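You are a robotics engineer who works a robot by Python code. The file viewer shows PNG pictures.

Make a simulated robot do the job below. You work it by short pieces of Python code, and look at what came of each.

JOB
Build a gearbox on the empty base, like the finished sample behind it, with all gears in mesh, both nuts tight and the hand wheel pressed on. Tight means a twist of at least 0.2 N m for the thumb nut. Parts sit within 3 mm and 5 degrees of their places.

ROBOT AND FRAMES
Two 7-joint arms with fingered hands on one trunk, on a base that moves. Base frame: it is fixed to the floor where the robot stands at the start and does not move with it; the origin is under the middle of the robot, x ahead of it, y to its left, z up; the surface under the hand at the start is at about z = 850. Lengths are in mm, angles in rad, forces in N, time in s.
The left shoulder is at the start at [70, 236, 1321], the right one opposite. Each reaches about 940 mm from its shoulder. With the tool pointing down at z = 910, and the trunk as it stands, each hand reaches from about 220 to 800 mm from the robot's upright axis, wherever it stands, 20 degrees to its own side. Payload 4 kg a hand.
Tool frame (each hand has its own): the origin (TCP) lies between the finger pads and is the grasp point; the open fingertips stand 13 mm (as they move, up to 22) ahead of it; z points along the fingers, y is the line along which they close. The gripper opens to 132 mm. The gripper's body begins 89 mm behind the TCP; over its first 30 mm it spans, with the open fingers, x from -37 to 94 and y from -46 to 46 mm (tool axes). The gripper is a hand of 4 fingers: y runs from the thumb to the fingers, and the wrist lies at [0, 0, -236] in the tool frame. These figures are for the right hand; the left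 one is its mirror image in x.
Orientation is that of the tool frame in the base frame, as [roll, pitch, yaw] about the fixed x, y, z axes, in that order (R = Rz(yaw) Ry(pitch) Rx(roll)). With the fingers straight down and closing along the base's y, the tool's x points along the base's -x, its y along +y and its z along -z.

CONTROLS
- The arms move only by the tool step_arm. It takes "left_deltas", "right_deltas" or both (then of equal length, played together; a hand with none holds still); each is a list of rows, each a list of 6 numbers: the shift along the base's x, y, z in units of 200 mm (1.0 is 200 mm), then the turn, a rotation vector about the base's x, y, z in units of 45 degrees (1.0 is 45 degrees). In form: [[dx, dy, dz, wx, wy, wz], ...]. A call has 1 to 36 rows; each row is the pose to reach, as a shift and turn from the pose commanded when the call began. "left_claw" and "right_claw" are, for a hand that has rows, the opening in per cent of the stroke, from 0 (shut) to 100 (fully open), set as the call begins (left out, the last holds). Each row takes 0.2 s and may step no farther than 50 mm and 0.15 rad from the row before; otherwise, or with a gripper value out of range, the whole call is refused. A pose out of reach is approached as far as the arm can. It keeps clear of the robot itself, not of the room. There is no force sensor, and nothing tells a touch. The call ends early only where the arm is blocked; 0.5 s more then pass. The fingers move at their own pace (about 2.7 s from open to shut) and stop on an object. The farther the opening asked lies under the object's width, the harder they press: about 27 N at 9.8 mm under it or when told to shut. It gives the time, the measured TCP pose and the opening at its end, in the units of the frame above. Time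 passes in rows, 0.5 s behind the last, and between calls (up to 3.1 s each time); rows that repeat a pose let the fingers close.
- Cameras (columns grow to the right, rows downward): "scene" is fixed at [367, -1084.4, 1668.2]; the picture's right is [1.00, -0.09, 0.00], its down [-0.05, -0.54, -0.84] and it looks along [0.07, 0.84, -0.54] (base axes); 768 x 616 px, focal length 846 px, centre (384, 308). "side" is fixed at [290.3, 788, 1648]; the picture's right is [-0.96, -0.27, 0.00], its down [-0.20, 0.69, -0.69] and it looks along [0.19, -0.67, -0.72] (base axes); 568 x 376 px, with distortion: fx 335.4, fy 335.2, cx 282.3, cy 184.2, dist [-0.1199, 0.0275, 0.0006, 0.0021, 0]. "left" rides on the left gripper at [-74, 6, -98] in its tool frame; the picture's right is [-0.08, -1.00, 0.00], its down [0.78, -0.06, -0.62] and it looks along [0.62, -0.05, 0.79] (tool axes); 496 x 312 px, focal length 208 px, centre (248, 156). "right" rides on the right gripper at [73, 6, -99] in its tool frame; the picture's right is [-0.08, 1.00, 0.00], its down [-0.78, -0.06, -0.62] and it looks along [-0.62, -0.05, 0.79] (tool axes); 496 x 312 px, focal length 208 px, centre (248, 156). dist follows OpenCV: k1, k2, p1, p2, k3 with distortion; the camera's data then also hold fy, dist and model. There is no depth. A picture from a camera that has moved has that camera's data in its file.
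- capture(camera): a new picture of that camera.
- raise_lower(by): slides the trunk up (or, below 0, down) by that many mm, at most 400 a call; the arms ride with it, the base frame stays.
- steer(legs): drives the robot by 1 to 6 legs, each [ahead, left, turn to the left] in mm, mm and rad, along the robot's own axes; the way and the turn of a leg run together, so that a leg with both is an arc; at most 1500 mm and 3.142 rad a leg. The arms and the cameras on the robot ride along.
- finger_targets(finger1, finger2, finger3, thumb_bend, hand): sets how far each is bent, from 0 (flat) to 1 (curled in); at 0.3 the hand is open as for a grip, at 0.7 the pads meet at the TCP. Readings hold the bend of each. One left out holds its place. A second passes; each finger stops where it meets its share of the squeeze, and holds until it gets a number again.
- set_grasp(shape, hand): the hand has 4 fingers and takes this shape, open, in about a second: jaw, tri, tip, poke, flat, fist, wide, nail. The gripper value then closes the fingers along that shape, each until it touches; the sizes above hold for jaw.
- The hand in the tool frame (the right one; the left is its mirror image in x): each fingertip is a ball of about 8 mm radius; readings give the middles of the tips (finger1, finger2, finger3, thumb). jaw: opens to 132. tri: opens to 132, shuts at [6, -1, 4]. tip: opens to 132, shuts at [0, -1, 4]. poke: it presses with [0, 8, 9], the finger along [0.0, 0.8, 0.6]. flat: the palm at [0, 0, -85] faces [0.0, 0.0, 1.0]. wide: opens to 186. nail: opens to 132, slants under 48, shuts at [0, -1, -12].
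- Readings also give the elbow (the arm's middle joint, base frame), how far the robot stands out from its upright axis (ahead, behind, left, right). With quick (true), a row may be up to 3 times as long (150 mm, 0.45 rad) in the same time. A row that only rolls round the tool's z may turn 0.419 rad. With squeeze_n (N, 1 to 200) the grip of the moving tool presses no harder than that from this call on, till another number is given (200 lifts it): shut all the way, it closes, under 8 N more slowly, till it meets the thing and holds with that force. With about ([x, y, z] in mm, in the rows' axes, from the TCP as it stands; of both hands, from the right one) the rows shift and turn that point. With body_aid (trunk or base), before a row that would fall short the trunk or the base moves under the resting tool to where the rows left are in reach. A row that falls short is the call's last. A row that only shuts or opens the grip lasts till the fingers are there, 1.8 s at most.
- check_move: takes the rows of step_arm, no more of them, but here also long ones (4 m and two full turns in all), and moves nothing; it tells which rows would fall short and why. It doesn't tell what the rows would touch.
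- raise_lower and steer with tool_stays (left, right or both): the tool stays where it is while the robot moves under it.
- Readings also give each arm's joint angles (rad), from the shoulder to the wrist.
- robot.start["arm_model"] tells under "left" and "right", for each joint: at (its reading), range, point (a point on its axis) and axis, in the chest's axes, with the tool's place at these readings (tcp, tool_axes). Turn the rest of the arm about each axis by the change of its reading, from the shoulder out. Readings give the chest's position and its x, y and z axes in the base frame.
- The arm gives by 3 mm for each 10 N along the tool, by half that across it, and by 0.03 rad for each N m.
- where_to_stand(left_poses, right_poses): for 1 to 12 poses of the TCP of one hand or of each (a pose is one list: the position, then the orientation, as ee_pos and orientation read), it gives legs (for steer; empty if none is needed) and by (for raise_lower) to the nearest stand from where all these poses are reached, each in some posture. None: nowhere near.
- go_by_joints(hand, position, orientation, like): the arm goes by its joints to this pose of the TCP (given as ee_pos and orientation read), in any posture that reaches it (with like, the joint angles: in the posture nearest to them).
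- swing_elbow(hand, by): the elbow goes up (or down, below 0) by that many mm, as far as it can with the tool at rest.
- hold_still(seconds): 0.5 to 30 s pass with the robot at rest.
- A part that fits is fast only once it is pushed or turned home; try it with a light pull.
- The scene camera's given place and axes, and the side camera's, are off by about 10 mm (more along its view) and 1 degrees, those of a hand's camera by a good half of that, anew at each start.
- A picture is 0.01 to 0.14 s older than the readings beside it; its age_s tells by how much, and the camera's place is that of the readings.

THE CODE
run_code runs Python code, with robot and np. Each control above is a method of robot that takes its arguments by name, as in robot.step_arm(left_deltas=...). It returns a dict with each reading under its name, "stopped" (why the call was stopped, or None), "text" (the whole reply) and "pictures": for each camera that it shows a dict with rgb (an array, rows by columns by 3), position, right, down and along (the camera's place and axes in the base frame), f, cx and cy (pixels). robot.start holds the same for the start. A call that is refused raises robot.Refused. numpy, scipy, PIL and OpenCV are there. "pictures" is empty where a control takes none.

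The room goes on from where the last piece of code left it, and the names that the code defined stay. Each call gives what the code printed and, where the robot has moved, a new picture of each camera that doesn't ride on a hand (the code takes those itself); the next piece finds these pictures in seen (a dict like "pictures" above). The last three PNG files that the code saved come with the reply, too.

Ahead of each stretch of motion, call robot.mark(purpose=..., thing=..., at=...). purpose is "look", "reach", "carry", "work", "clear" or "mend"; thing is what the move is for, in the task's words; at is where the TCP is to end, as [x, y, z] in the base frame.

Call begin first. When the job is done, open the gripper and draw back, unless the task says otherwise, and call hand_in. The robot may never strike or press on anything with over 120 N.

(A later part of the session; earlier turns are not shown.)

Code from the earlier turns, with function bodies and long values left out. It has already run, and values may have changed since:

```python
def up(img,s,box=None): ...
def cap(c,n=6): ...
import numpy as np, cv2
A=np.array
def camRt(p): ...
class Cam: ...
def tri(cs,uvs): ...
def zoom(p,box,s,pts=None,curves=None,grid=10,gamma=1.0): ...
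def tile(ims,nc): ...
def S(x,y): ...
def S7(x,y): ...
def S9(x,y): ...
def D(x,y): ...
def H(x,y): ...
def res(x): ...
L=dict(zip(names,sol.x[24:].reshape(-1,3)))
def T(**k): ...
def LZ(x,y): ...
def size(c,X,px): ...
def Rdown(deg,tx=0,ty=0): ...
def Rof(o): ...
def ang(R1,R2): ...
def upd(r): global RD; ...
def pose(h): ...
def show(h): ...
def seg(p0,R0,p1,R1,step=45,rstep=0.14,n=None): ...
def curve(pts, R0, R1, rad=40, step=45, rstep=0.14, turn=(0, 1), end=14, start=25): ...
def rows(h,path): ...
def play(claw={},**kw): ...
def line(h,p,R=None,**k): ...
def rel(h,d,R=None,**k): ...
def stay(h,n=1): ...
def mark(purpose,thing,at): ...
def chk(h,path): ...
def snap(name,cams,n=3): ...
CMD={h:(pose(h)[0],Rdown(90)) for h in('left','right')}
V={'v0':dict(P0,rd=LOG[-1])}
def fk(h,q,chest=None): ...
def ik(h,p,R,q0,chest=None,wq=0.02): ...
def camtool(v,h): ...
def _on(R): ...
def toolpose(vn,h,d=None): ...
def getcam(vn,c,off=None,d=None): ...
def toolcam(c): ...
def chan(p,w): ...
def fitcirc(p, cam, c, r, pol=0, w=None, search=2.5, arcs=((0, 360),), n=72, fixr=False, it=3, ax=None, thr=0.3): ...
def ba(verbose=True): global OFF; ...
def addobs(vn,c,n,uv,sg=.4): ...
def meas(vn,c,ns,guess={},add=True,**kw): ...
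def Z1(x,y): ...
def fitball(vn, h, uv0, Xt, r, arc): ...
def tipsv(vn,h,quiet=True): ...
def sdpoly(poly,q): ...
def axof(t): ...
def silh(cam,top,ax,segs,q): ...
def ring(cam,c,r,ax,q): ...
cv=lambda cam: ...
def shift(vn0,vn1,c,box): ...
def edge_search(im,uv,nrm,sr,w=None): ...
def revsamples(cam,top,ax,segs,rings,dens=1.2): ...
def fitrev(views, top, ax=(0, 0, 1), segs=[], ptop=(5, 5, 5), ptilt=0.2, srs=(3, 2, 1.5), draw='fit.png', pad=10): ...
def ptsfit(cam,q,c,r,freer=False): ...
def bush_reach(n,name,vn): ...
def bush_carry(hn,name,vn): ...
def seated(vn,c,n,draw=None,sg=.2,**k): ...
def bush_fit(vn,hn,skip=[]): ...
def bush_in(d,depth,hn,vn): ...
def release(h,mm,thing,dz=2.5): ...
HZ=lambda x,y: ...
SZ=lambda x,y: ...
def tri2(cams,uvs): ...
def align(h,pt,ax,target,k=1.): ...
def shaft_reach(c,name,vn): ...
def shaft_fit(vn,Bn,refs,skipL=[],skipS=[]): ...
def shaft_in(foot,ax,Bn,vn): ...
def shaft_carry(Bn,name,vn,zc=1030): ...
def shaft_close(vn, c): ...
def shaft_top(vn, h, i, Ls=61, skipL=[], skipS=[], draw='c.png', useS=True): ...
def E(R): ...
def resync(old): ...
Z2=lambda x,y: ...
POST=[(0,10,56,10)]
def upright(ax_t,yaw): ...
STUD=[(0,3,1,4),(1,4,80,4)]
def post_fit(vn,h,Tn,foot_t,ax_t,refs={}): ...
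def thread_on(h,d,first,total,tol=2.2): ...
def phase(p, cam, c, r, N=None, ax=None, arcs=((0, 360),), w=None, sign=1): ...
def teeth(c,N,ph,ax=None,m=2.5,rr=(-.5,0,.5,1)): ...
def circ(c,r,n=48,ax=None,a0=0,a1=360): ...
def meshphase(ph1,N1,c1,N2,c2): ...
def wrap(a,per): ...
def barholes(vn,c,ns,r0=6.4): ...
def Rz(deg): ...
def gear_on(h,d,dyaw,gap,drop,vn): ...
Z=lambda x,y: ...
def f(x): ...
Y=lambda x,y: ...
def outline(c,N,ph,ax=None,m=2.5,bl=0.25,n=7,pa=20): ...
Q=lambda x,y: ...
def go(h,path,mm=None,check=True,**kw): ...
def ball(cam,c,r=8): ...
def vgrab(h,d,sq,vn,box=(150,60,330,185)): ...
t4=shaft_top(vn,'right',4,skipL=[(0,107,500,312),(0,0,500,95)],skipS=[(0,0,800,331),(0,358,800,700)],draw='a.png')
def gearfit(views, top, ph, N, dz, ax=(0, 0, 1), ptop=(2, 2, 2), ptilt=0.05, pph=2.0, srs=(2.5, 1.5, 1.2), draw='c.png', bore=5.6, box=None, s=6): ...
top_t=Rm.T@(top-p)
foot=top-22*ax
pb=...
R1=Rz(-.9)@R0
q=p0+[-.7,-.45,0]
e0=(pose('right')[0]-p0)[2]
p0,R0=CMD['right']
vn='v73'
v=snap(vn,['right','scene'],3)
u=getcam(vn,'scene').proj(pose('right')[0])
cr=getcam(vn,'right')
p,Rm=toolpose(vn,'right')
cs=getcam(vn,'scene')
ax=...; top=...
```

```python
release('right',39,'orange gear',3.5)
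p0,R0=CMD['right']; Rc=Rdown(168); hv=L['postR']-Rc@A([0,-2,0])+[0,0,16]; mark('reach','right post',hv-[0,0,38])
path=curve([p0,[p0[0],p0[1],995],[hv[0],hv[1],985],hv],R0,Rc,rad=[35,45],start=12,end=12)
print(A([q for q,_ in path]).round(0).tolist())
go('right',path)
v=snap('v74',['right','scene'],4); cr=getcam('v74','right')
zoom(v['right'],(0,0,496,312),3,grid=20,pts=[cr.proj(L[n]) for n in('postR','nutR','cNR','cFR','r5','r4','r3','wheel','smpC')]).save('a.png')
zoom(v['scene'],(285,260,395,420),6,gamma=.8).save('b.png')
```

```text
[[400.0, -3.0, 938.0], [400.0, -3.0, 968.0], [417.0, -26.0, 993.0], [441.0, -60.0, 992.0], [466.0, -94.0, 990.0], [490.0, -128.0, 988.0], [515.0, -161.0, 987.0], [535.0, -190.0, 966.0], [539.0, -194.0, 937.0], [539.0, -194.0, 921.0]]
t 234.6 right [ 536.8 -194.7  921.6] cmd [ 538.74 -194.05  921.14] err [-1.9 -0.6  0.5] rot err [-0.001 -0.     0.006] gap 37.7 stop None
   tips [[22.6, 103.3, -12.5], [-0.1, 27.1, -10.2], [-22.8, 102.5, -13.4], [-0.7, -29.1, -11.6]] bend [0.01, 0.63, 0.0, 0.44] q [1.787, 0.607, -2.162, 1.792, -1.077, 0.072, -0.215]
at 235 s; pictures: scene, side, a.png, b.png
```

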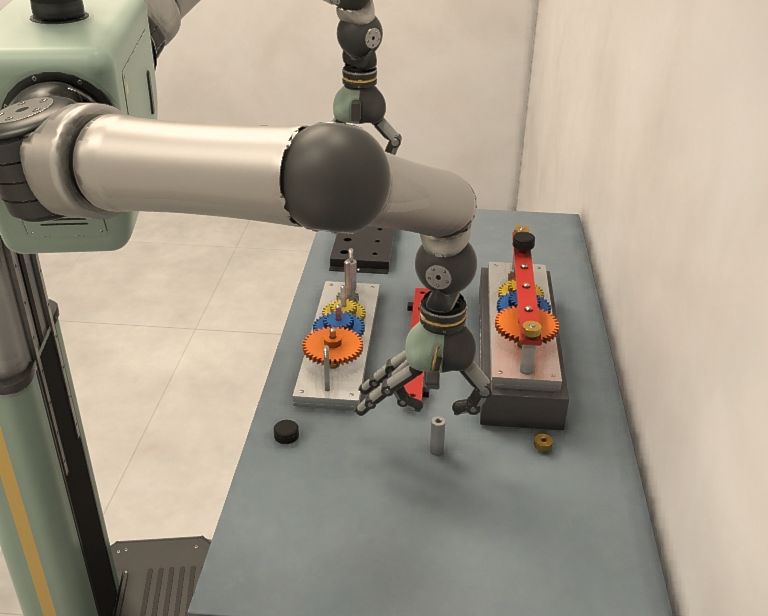

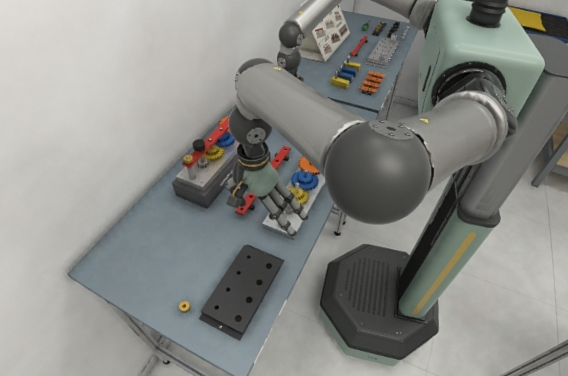

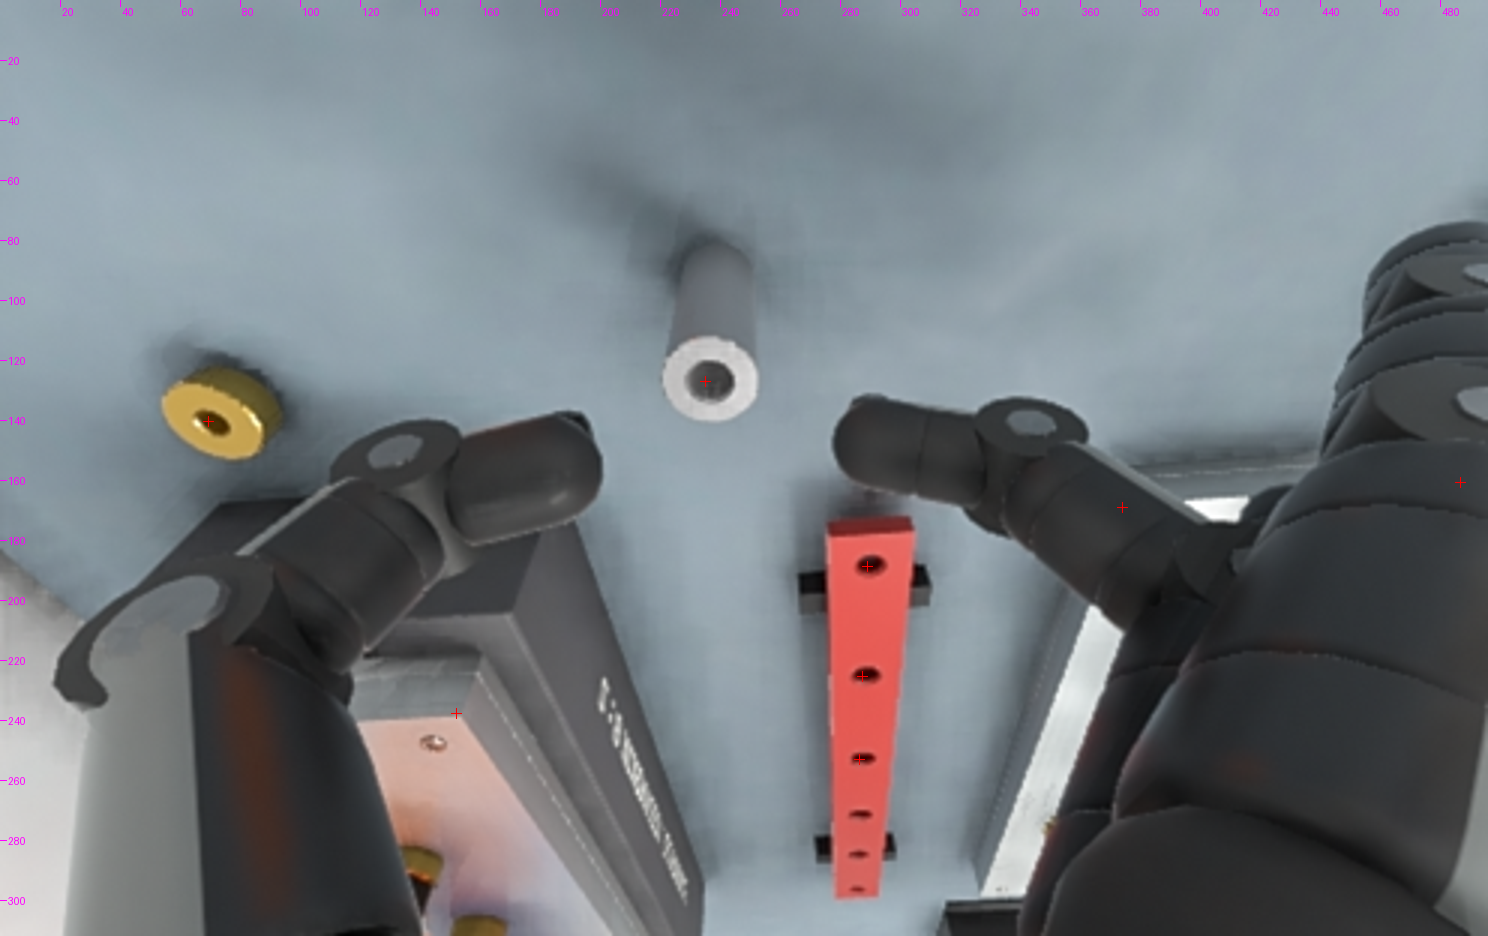

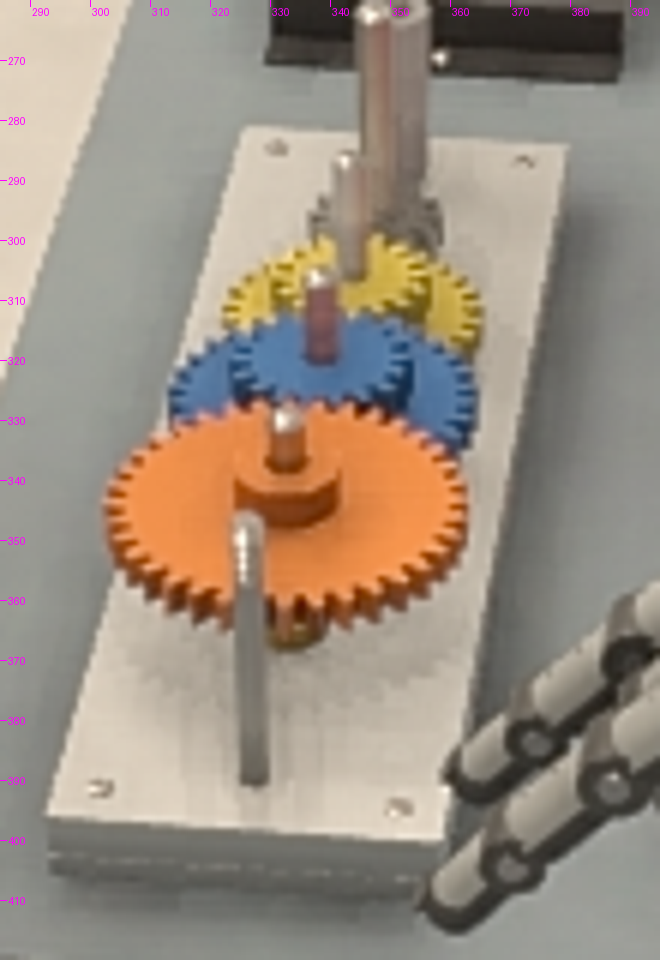

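```python
vn='v74'; v=V[vn]; cr=getcam(vn,'right')
for n,uv in dict(r5=H(871,565),r4=H(866,675),r3=H(863,758),r2=H(861,814),r1=H(859,854),smpC=H(459,714)).items(): addobs(vn,'right',n,uv,.35)
t,_=fitrev([dict(p=v['right'],cam=cr,rings=[(0,10),(0,4.9)])],L['postR'],ptop=(3,3,.01),ptilt=1e-4,draw='c.png'); addobs(vn,'right','postR',cr.proj(t),.2)
t,_=fitrev([dict(p=v['right'],cam=cr,rings=[(0,13.0)])],L['nutR'],ptop=(3,3,.01),ptilt=1e-4,draw='b.png'); addobs(vn,'right','nutR',cr.proj(t),.25)
sd=ba(); p,Rm=toolpose(vn,'right'); print(L['postR'],L['nutR'],'in tool',Rm.T@(L['postR']-p))
d=(L['postR']-p)-Rm@A([0,-2.2,-22]); print(d)
```

```text
fit top [ 539.75 -194.05  905.14] tilt [0. 0.] sd [0.064 0.06  0.01  0.    0.   ] mad 0.22
fit top [ 692.44 -199.51  864.8 ] tilt [-0. -0.] sd [0.14 0.12 0.01 0.   0.  ] mad 0.18
scene [ 3.56 -0.61 -6.42] [-0.     0.013 -0.004] sd [1.6 1.3 1.4]
side [-3.29 -2.32  9.28] [-0.007  0.011  0.005] sd [2.3 2.7 1.6]
left [ 4.04  7.08 -6.2 ] [-0.005 -0.001  0.009] sd [0.4 0.4 0.5]
right [3.42 6.53 8.23] [0.002 0.003 0.002] sd [0.4 0.4 0.4]
('v74', 'right') rms 0.19 bad [] d [ 0.8  -0.23  0.11] [ 1.1  0.  -2.1]
[ 540.632 -194.339  905.21 ] [ 693.268 -200.187  864.862] in tool [-1.194 -2.838 16.497]
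[  0.881   1.038 -38.497]
at 235 s; pictures: c.png, b.png
```

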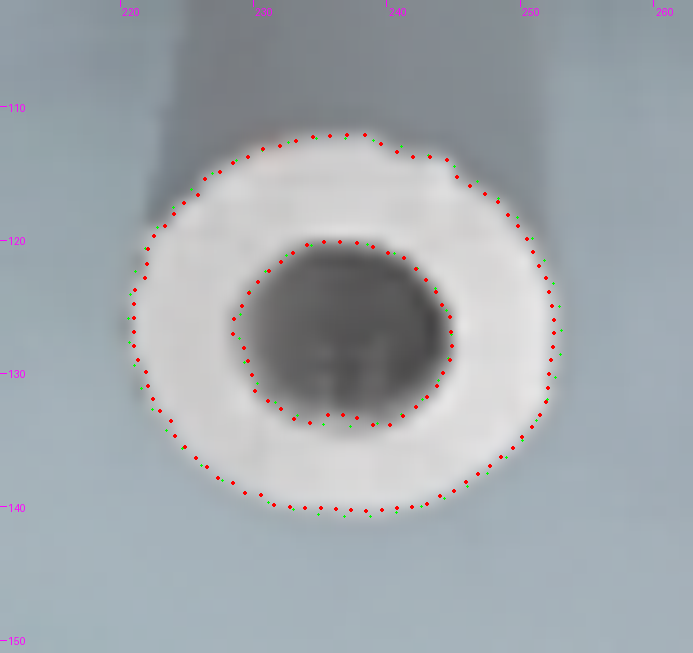

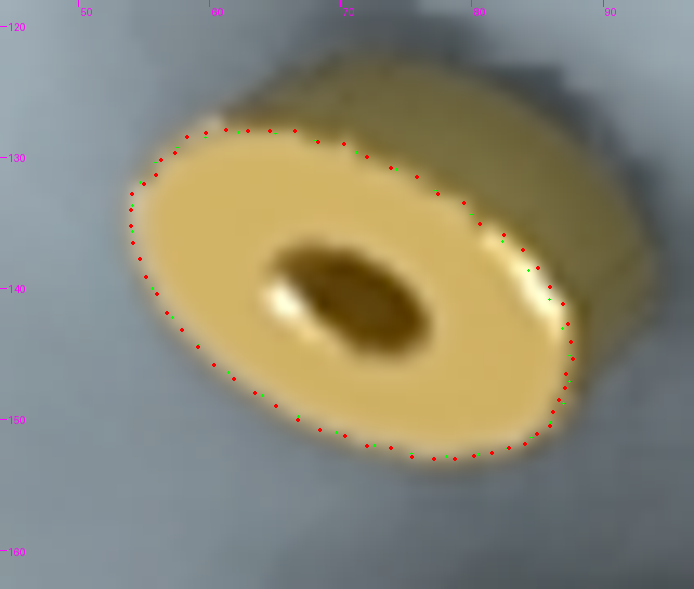

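```python
vgrab('right',d+[-.3,-.3,0],12,'v75',box=(150,80,330,205))
vn='v75'; v=V[vn]; cr=getcam(vn,'right'); p,Rm=toolpose(vn,'right'); cs=getcam(vn,'scene'); t0=p+Rm@A([0,-3,-22]); u=cs.proj(t0)
top,ax=fitrev([dict(p=v['right'],cam=cr,rings=[(0,10,[(-150,-30)]),(0,4.8)],dark=70),dict(p=v['scene'],cam=cs,k=.6,skip=[(0,u[1]-20,800,u[1]+15)])],t0,segs=POST,ptilt=.03,ptop=(1.5,1.5,1.5),draw='c.png')
top_t=Rm.T@(top-p); ax_t=Rm.T@ax; foot_t=top_t-56*ax_t; print(top_t,ax_t,foot_t)
```

```text
t 236.3 right [ 539.5 -193.2  883. ] cmd [ 539.32 -193.31  882.64] err [0.2 0.1 0.4] rot err [-0.001 -0.001  0.006] gap 37.7 stop None
   tips [[22.6, 103.3, -12.5], [-0.1, 27.1, -10.2], [-22.8, 102.5, -13.4], [-0.7, -29.1, -11.6]] bend [0.01, 0.63, 0.0, 0.44] q [1.705, 0.581, -2.176, 1.735, -1.026, 0.024, -0.237]
t 238.2 right [ 539.6 -193.2  882.8] cmd [ 539.32 -193.31  882.64] err [0.3 0.1 0.2] rot err [-0.001 -0.     0.006] gap 13.3 stop None
   tips [[22.5, 92.6, -4.6], [-0.2, 12.7, -11.4], [-23.0, 93.3, -4.6], [-0.5, -18.7, -13.5]] bend [0.11, 0.73, 0.1, 0.53] q [1.705, 0.581, -2.176, 1.735, -1.026, 0.024, -0.237]
fit top [ 541.32 -194.48  906.44] tilt [-0.038 -0.006] sd [0.096 0.199 0.258 0.003 0.003] mad 0.32
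[  0.932  -1.957 -23.642] [ 0.015  0.036 -0.999] [ 0.099 -3.945 32.317]
at 238 s; pictures: scene, side, a.png, b.png, c.png
```

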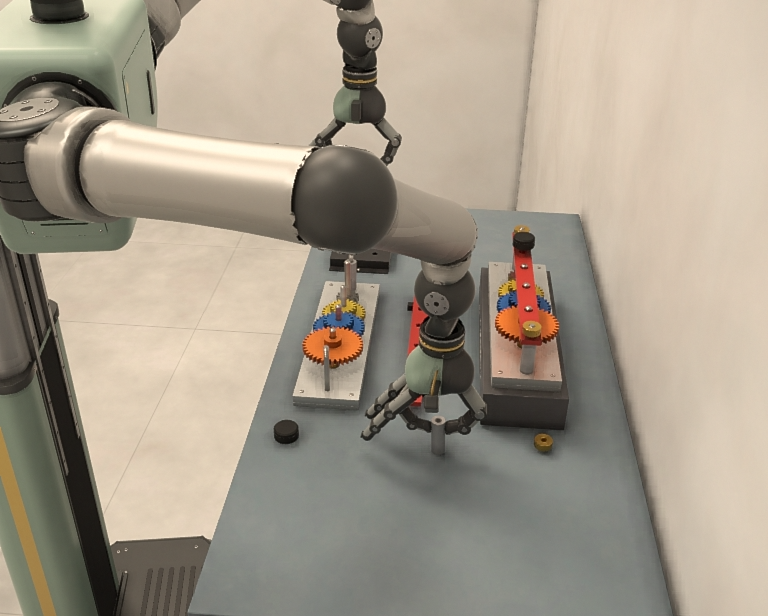

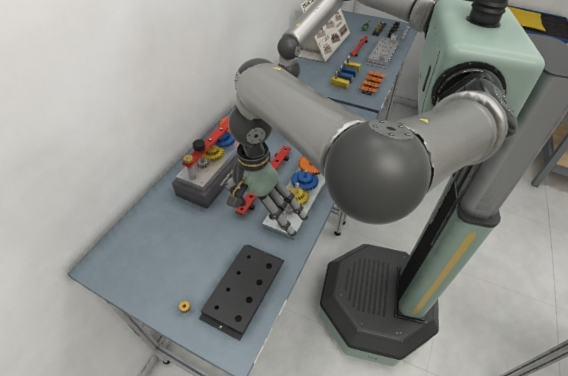

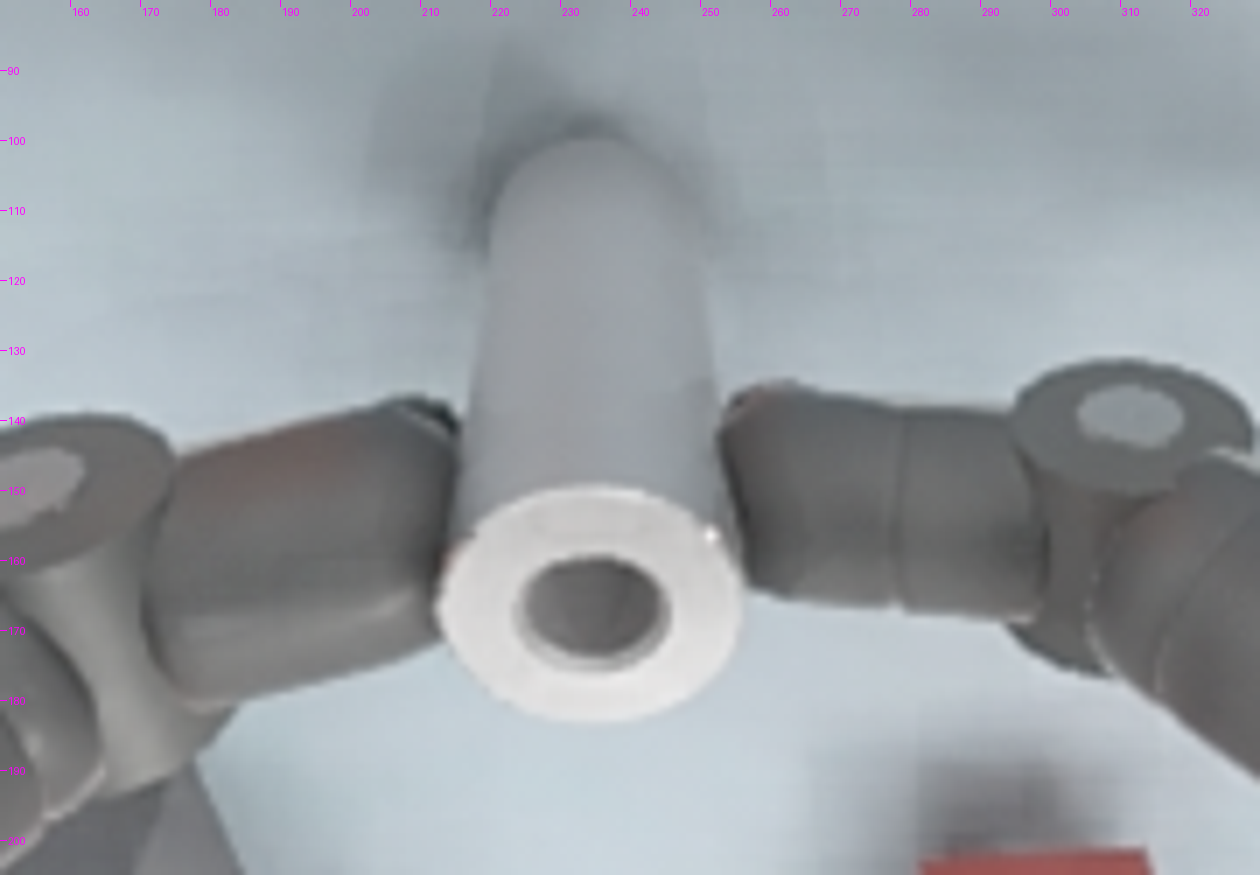

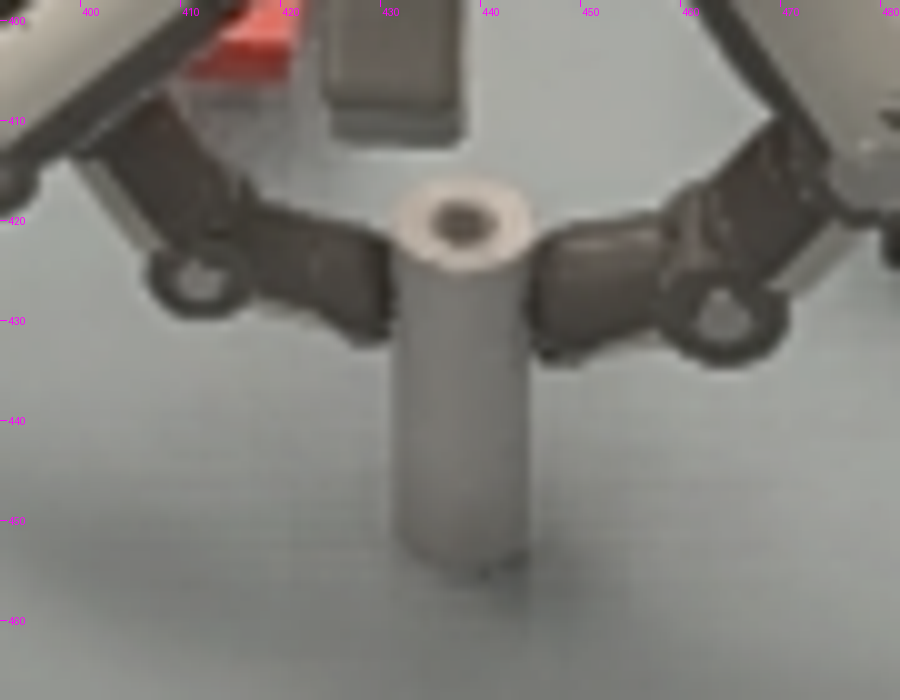

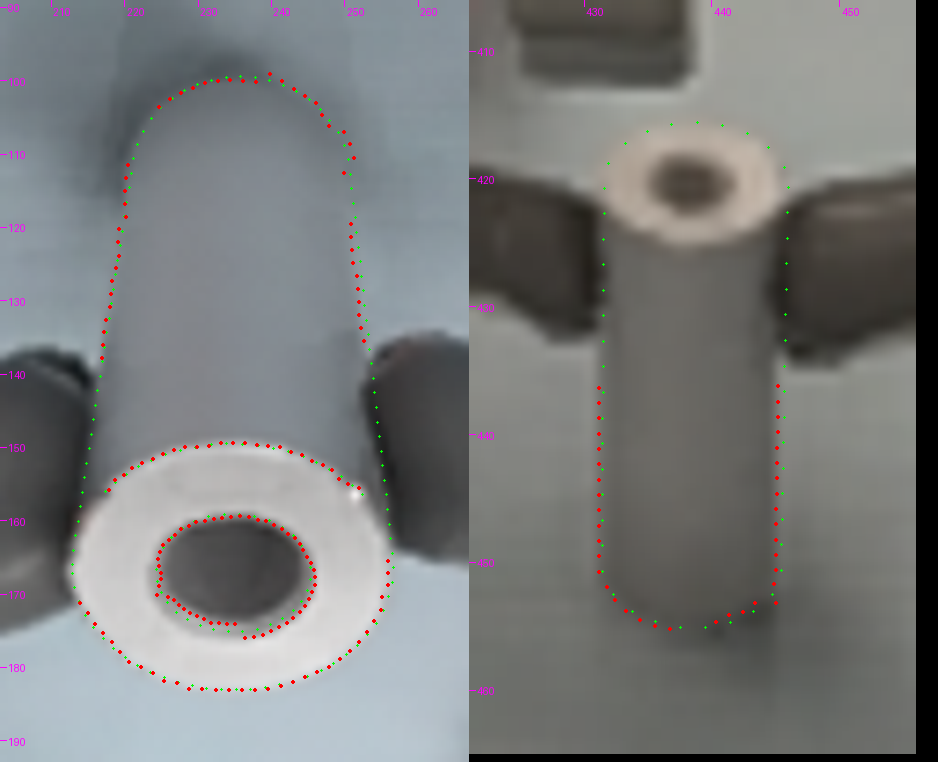

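```python
p0,R0=CMD['right']; Rc=upright(A([0.005,.033,-1]),168); hv=L['studR']+[0,0,7]-Rc@foot_t; print(L['studR'],hv)
mark('carry','right post',hv-[0,0,87])
path=curve([p0,p0+[0,0,95],[hv[0],hv[1],1022],hv],R0,Rc,rad=[45,22],start=8,end=8,step=42)
print(A([q for q,_ in path]).round(0).tolist())
go('right',path)
v=snap('v76',['right','scene'],4); cr=getcam('v76','right')
zoom(v['right'],(0,0,496,312),3,grid=20,pts=[cr.proj(L[n]) for n in('T4','T3','T2','T1','r5','r4','r3','r2','cNR','cFR','studR','studRb')]).save('a.png')
u=cs.proj(hv); zoom(v['scene'],(u[0]-45,u[1]-25,u[0]+45,u[1]+65),10,gamma=.7).save('b.png')
```

```text
[390.421 -66.967 949.893] [387.661 -66.113 989.321]
[[539.0, -193.0, 894.0], [539.0, -193.0, 916.0], [537.0, -191.0, 954.0], [516.0, -174.0, 983.0], [486.0, -149.0, 993.0], [455.0, -123.0, 1002.0], [425.0, -97.0, 1011.0], [396.0, -73.0, 1018.0], [388.0, -66.0, 1000.0], [388.0, -66.0, 989.0]]
t 240.8 right [386.  -65.8 989.1] cmd [387.66 -66.11 989.32] err [-1.7  0.3 -0.2] rot err [ 0.004 -0.     0.001] gap 12.6 stop None
   tips [[23.3, 77.9, 4.0], [-0.2, 12.7, -11.4], [-22.7, 77.4, 3.2], [-0.5, -18.7, -13.5]] bend [0.27, 0.73, 0.27, 0.53] q [1.876, 0.396, -1.953, 2.255, -1.182, 0.086, 0.454]
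at 241 s; pictures: scene, side, a.png, b.png
```

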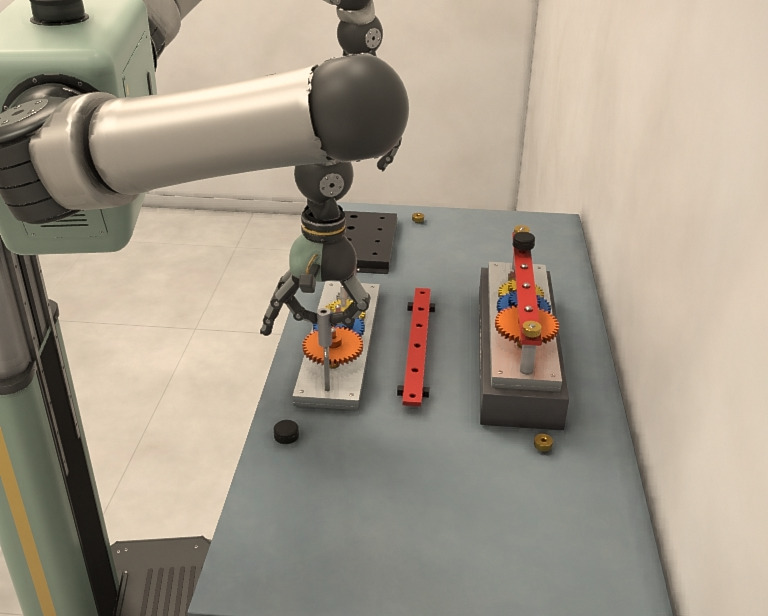

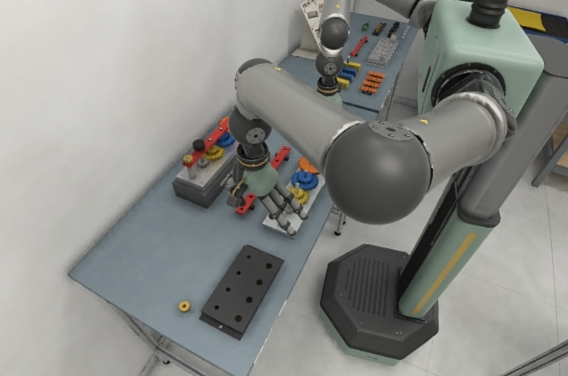

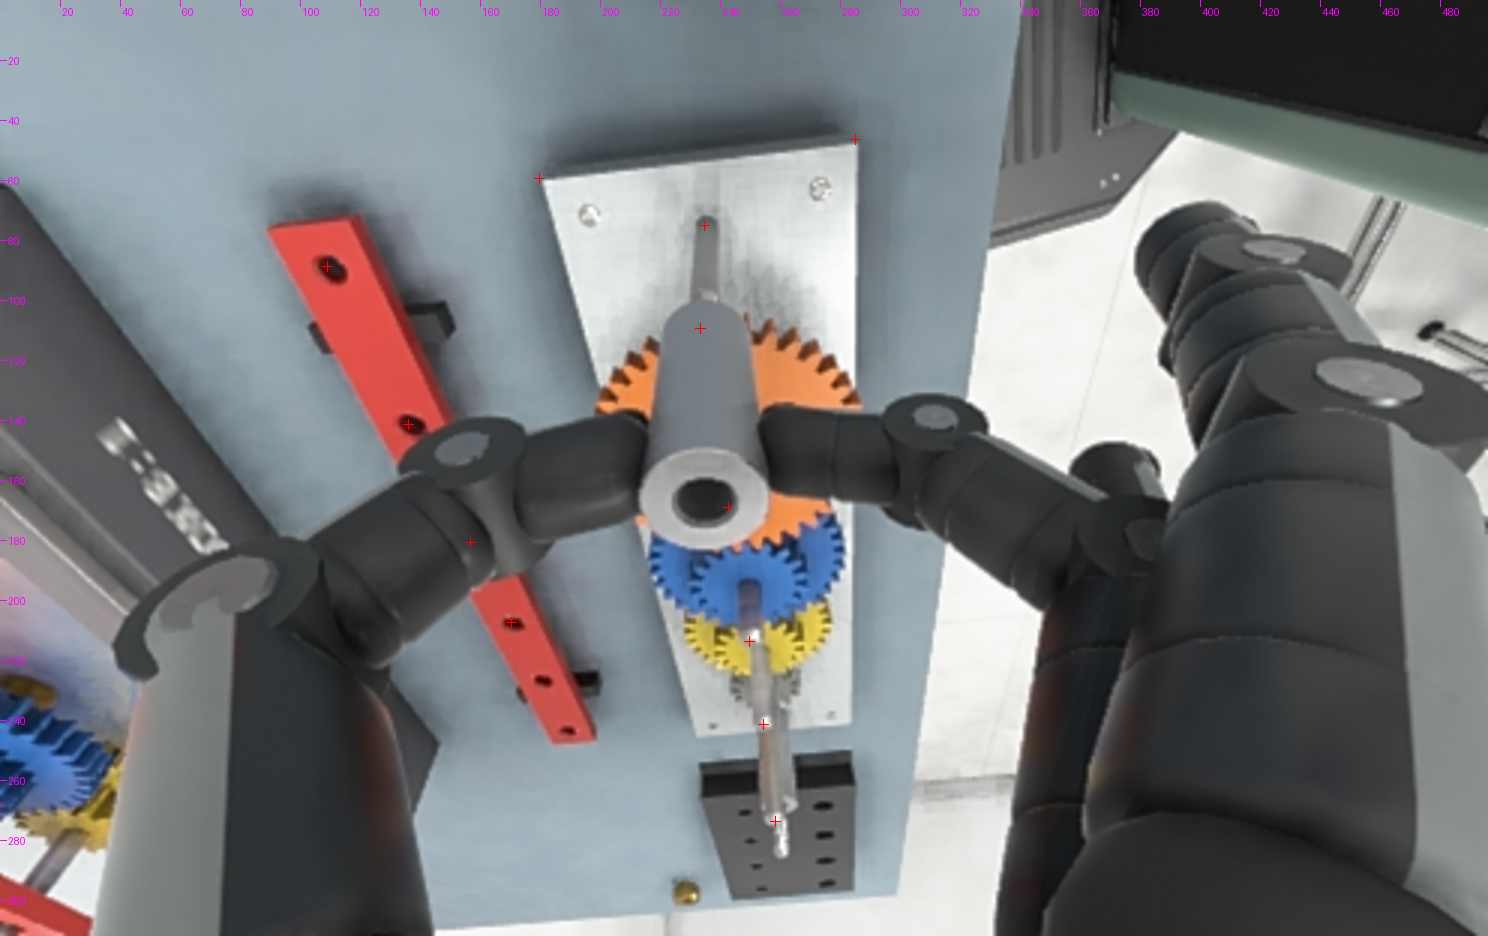

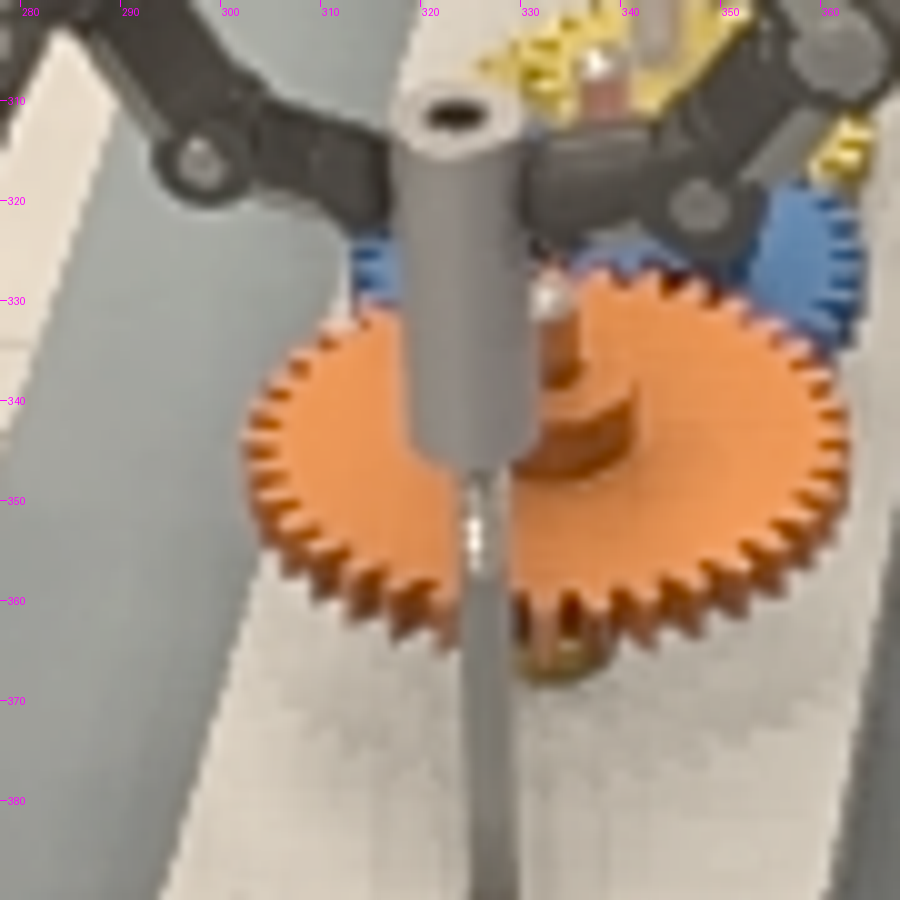

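```python
vn='v76'; v=V[vn]
for n,uv in dict(cFR=H(541,180),cNR=H(858,140),r5=H(331,269),r4=H(411,425),r2=H(513,624),r1=H(543,681),r0=H(568,731),cFL=H(697,737),cNL=H(852,722)).items(): addobs(vn,'right',n,uv,.35)
sd=ba(); cr=getcam(vn,'right'); p,Rm=toolpose(vn,'right'); cs=getcam(vn,'scene'); t0=p+Rm@top_t; u=cs.proj(t0)
top,ax=fitrev([dict(p=v['right'],cam=cr,rings=[(0,10,[(-150,-30)]),(0,4.8)],dark=70),dict(p=v['scene'],cam=cs,k=.6,rings=[(0,4.6)],skip=[(0,u[1]+3,800,u[1]+15),(329,326,340,347)])],t0,ax=Rm@ax_t,segs=POST,ptilt=.03,ptop=(1.5,1.5,1.5),draw='c.png')
foot=top-56*ax; print(STUD,'foot',foot,'foot-stud',foot-L['studR'],'in tool',Rm.T@(foot-p))
ts,as_=fitrev([dict(p=v['right'],cam=cr,skip=[(0,99,500,312)]),dict(p=v['scene'],cam=cs,k=.5,skip=[(0,0,800,348)])],L['studR'],segs=[(0,3,1,4),(1,4,80,4)],ptop=(1.5,1.5,.2),ptilt=.001,draw='a.png',srs=(2,1.5)); print(foot-ts)
```

```text
scene [ 3.41 -0.59 -6.48] [-0.     0.013 -0.004] sd [1.6 1.3 1.4]
side [-3.36 -2.4   9.15] [-0.007  0.011  0.005] sd [2.3 2.7 1.6]
left [ 4.03  7.08 -6.22] [-0.005 -0.001  0.009] sd [0.4 0.4 0.5]
right [3.4  6.53 8.21] [0.002 0.003 0.002] sd [0.4 0.4 0.4]
('v76', 'right') rms 0.21 bad [] d [ 0.48 -0.43 -0.09] [-0.5 -0.  -0.3]
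fit top [ 388.91  -67.84 1012.84] tilt [-0.015 -0.017] sd [0.08  0.172 0.21  0.002 0.003] mad 0.21
[(0, 3, 1, 4), (1, 4, 80, 4)] foot [389.766 -66.876 956.858] foot-stud [-0.597  0.134  6.944] in tool [-0.1   -4.422 32.023]
fit top [390.68 -66.13 949.89] tilt [ 0. -0.] sd [0.093 0.215 0.191 0.001 0.001] mad 0.09
[-0.919 -0.742  6.965]
at 241 s; pictures: c.png, a.png
```

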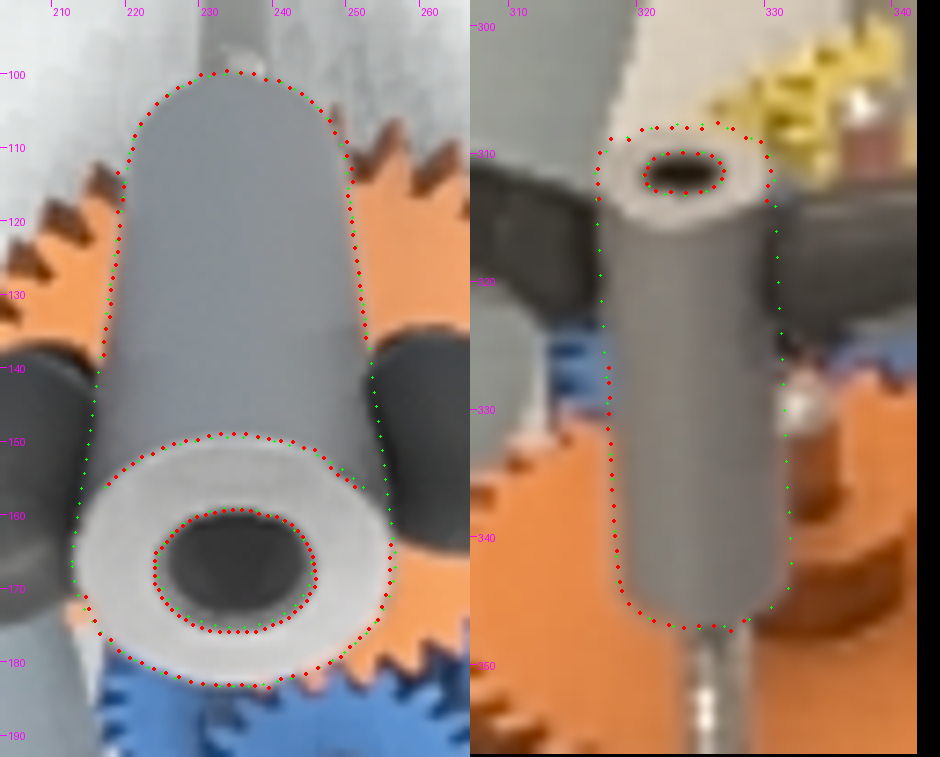

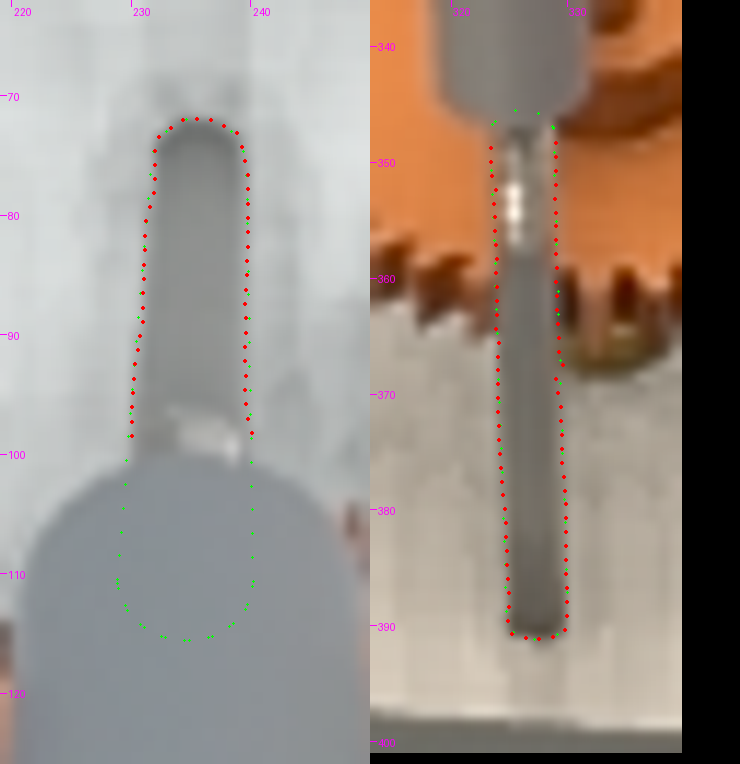

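```python
tgt=A([390.6,-66.4,foot[2]]); q,R1=align('right',foot,ax,tgt,.8); print(q-CMD['right'][0])
mark('carry','right post',q-[0,0,87.5]); p0=CMD['right'][0]; e0=(pose('right')[0]-p0)[2]
go('right',[(q-[0,0,z],R1) for z in(2.5,5.5,8.5,11.5,17)])
if (pose('right')[0]-CMD['right'][0])[2]-max(e0,0)<2.2:
    go('right',curve([CMD['right'][0],q-[0,0,87.5]],R1,R1,step=16,start=10,end=4))
v=snap('v77',['right','scene'],3); u=getcam('v77','scene').proj(pose('right')[0])
zoom(v['right'],(150,70,330,230),6,gamma=.7).save('a.png'); zoom(v['scene'],(u[0]-45,u[1]-35,u[0]+45,u[1]+35),10,gamma=.7).save('b.png')
```

```text
[1.232 0.925 0.01 ]
t 242.2 right [389.3 -64.9 972.4] cmd [388.89 -65.19 972.33] err [0.4 0.3 0.1] rot err [-0.003 -0.001 -0.001] gap 12.6 stop None
   tips [[23.3, 77.9, 4.0], [-0.2, 12.7, -11.4], [-22.7, 77.4, 3.2], [-0.5, -18.7, -13.5]] bend [0.27, 0.73, 0.27, 0.53] q [1.841, 0.365, -1.976, 2.211, -1.182, 0.07, 0.438]
t 243.7 right [388.1 -65.5 901.2] cmd [388.89 -65.19 901.83] err [-0.8 -0.3 -0.6] rot err [-0.002 -0.001 -0.001] gap 12.6 stop None
   tips [[23.3, 77.9, 4.0], [-0.2, 12.7, -11.4], [-22.7, 77.4, 3.2], [-0.5, -18.7, -13.5]] bend [0.27, 0.73, 0.27, 0.53] q [1.703, 0.323, -2.08, 2.117, -1.108, -0.08, 0.37]
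at 244 s; pictures: scene, side, a.png, b.png
```

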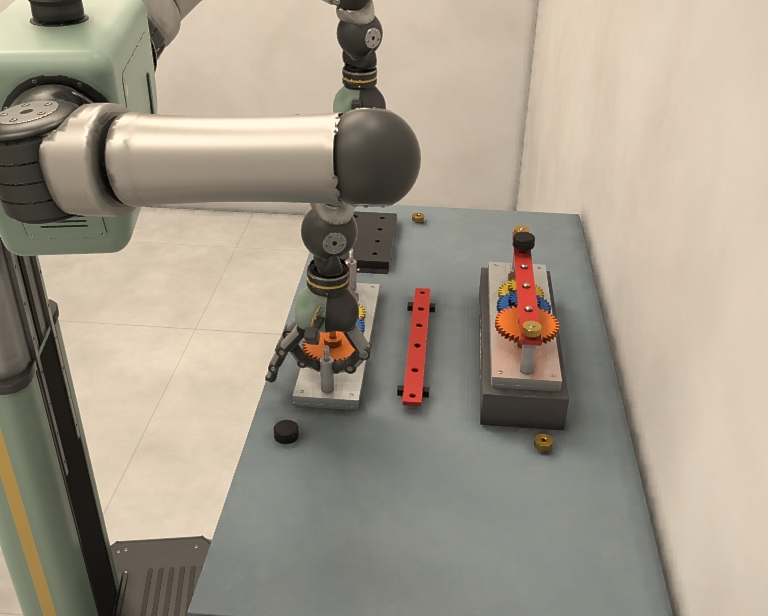

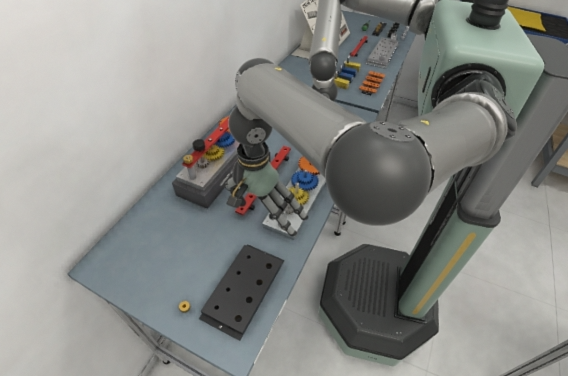

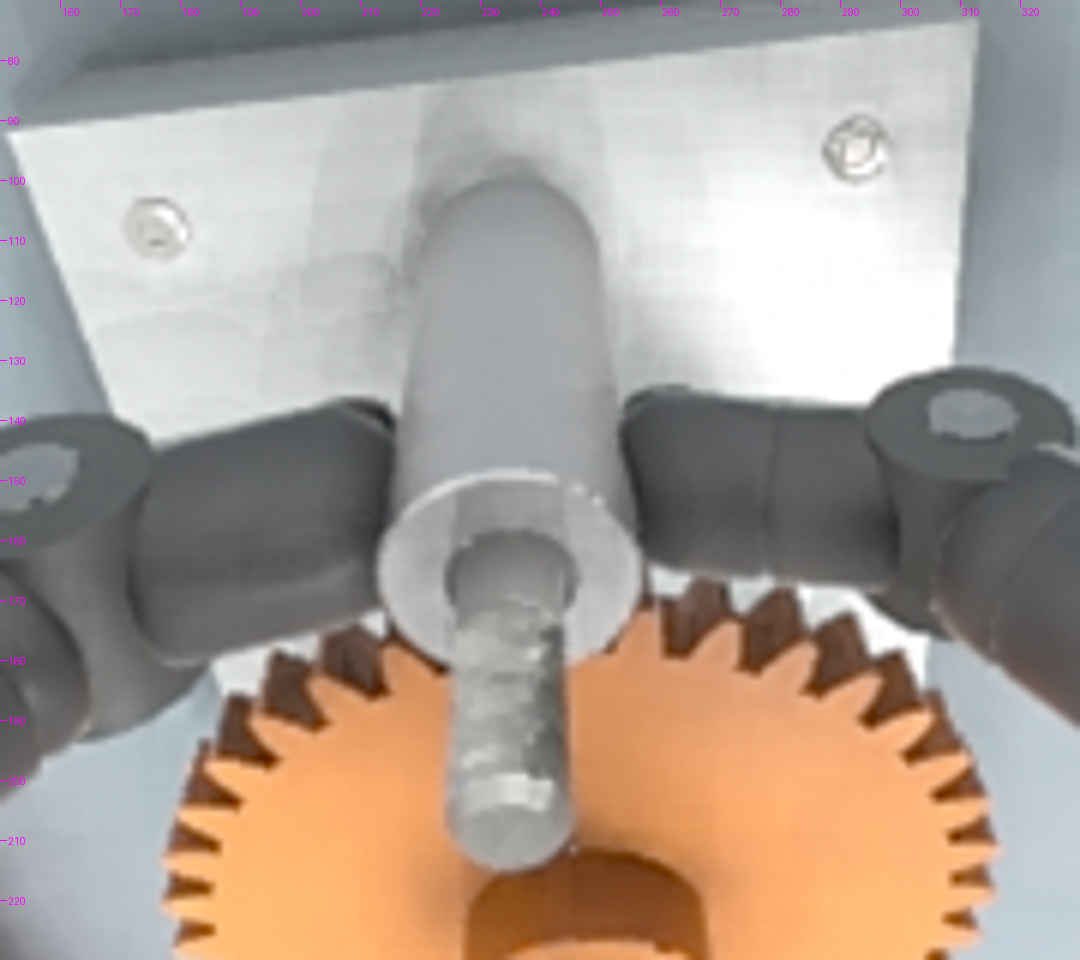

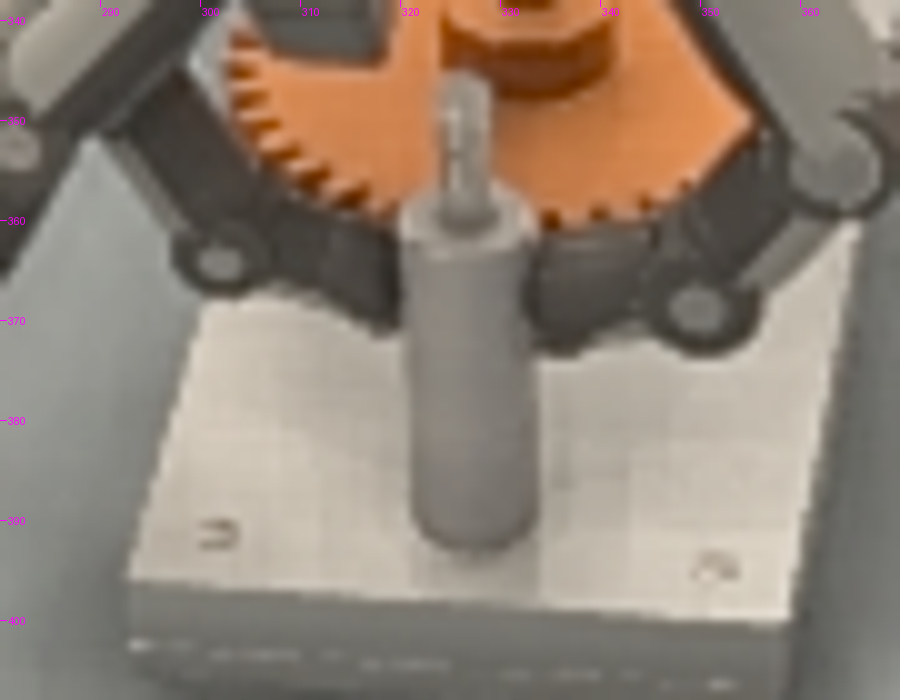

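```python
release('right',34,'right post',1.0)
p0,R0=CMD['right']; rb=L['r0']-L['r5']; yb=np.degrees(np.arctan2(rb[1],rb[0])); mid=(L['r0']+L['r5'])/2; print(yb,mid,np.linalg.norm(rb),np.linalg.norm(L['TL']-L['studR']))
Rc=Rdown(yb+90); w=A([p0[0]+12,p0[1]+6,995.])
mark('clear','right post',w); go('right',curve([p0,[p0[0],p0[1],985],w],R0,Rc,rad=15,start=12,end=20,turn=(.6,1)))
hv=A([mid[0],mid[1],905.]); mark('reach','bridge bar',[mid[0],mid[1],872])
upd(robot.set_grasp(shape='jaw',hand='right'))
path=curve([w,[hv[0],hv[1],1000],hv],Rc,Rc,rad=45,start=20,end=12,step=35)
print(A([q for q,_ in path]).round(0).tolist())
go('right',path,mm=46,squeeze_n=25)
v=snap('v78',['right','scene','left'],4); cr=getcam('v78','right')
zoom(v['right'],(0,0,496,312),3,grid=20,pts=[cr.proj(L[n]) for n in('r5','r4','r3','r2','r1','r0','cFL')]).save('a.png')
zoom(v['scene'],(290,230,500,420),6,gamma=.8).save('b.png')
```

```text
79.33673345363057 [545.846  56.735 869.33 ] 300.33774431395216 300.0883961029327
t 246.3 right [401.4 -59.2 995.1] cmd [400.89 -59.19 995.  ] err [ 0.5 -0.   0.1] rot err [ 0.003  0.002 -0.002] gap 34.1 stop None
   tips [[23.8, 101.3, -10.4], [-0.3, 25.3, -11.1], [-22.8, 102.1, -12.1], [0.2, -26.9, -12.5]] bend [0.02, 0.64, 0.01, 0.47] q [1.888, 0.37, -1.953, 2.224, -1.182, 0.077, 0.428]
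[[421.0, -43.0, 996.0], [446.0, -23.0, 997.0], [471.0, -3.0, 997.0], [497.0, 17.0, 998.0], [522.0, 37.0, 998.0], [542.0, 53.0, 980.0], [546.0, 57.0, 949.0], [546.0, 57.0, 921.0], [546.0, 57.0, 905.0]]
t 249.6 right [545.   57.2 906. ] cmd [545.85  56.74 905.  ] err [-0.8  0.5  1. ] rot err [ 0.003  0.002 -0.002] gap 45.6 stop None
   tips [[23.4, 31.3, 5.3], [-0.6, 29.5, 5.2], [-23.0, 30.5, 5.0], [0.4, -32.7, 3.5]] bend [0.56, 0.56, 0.57, 0.56] q [1.676, -0.044, -2.075, 1.379, -1.082, 0.195, 0.061]
at 250 s; pictures: scene, side, a.png, b.png
```

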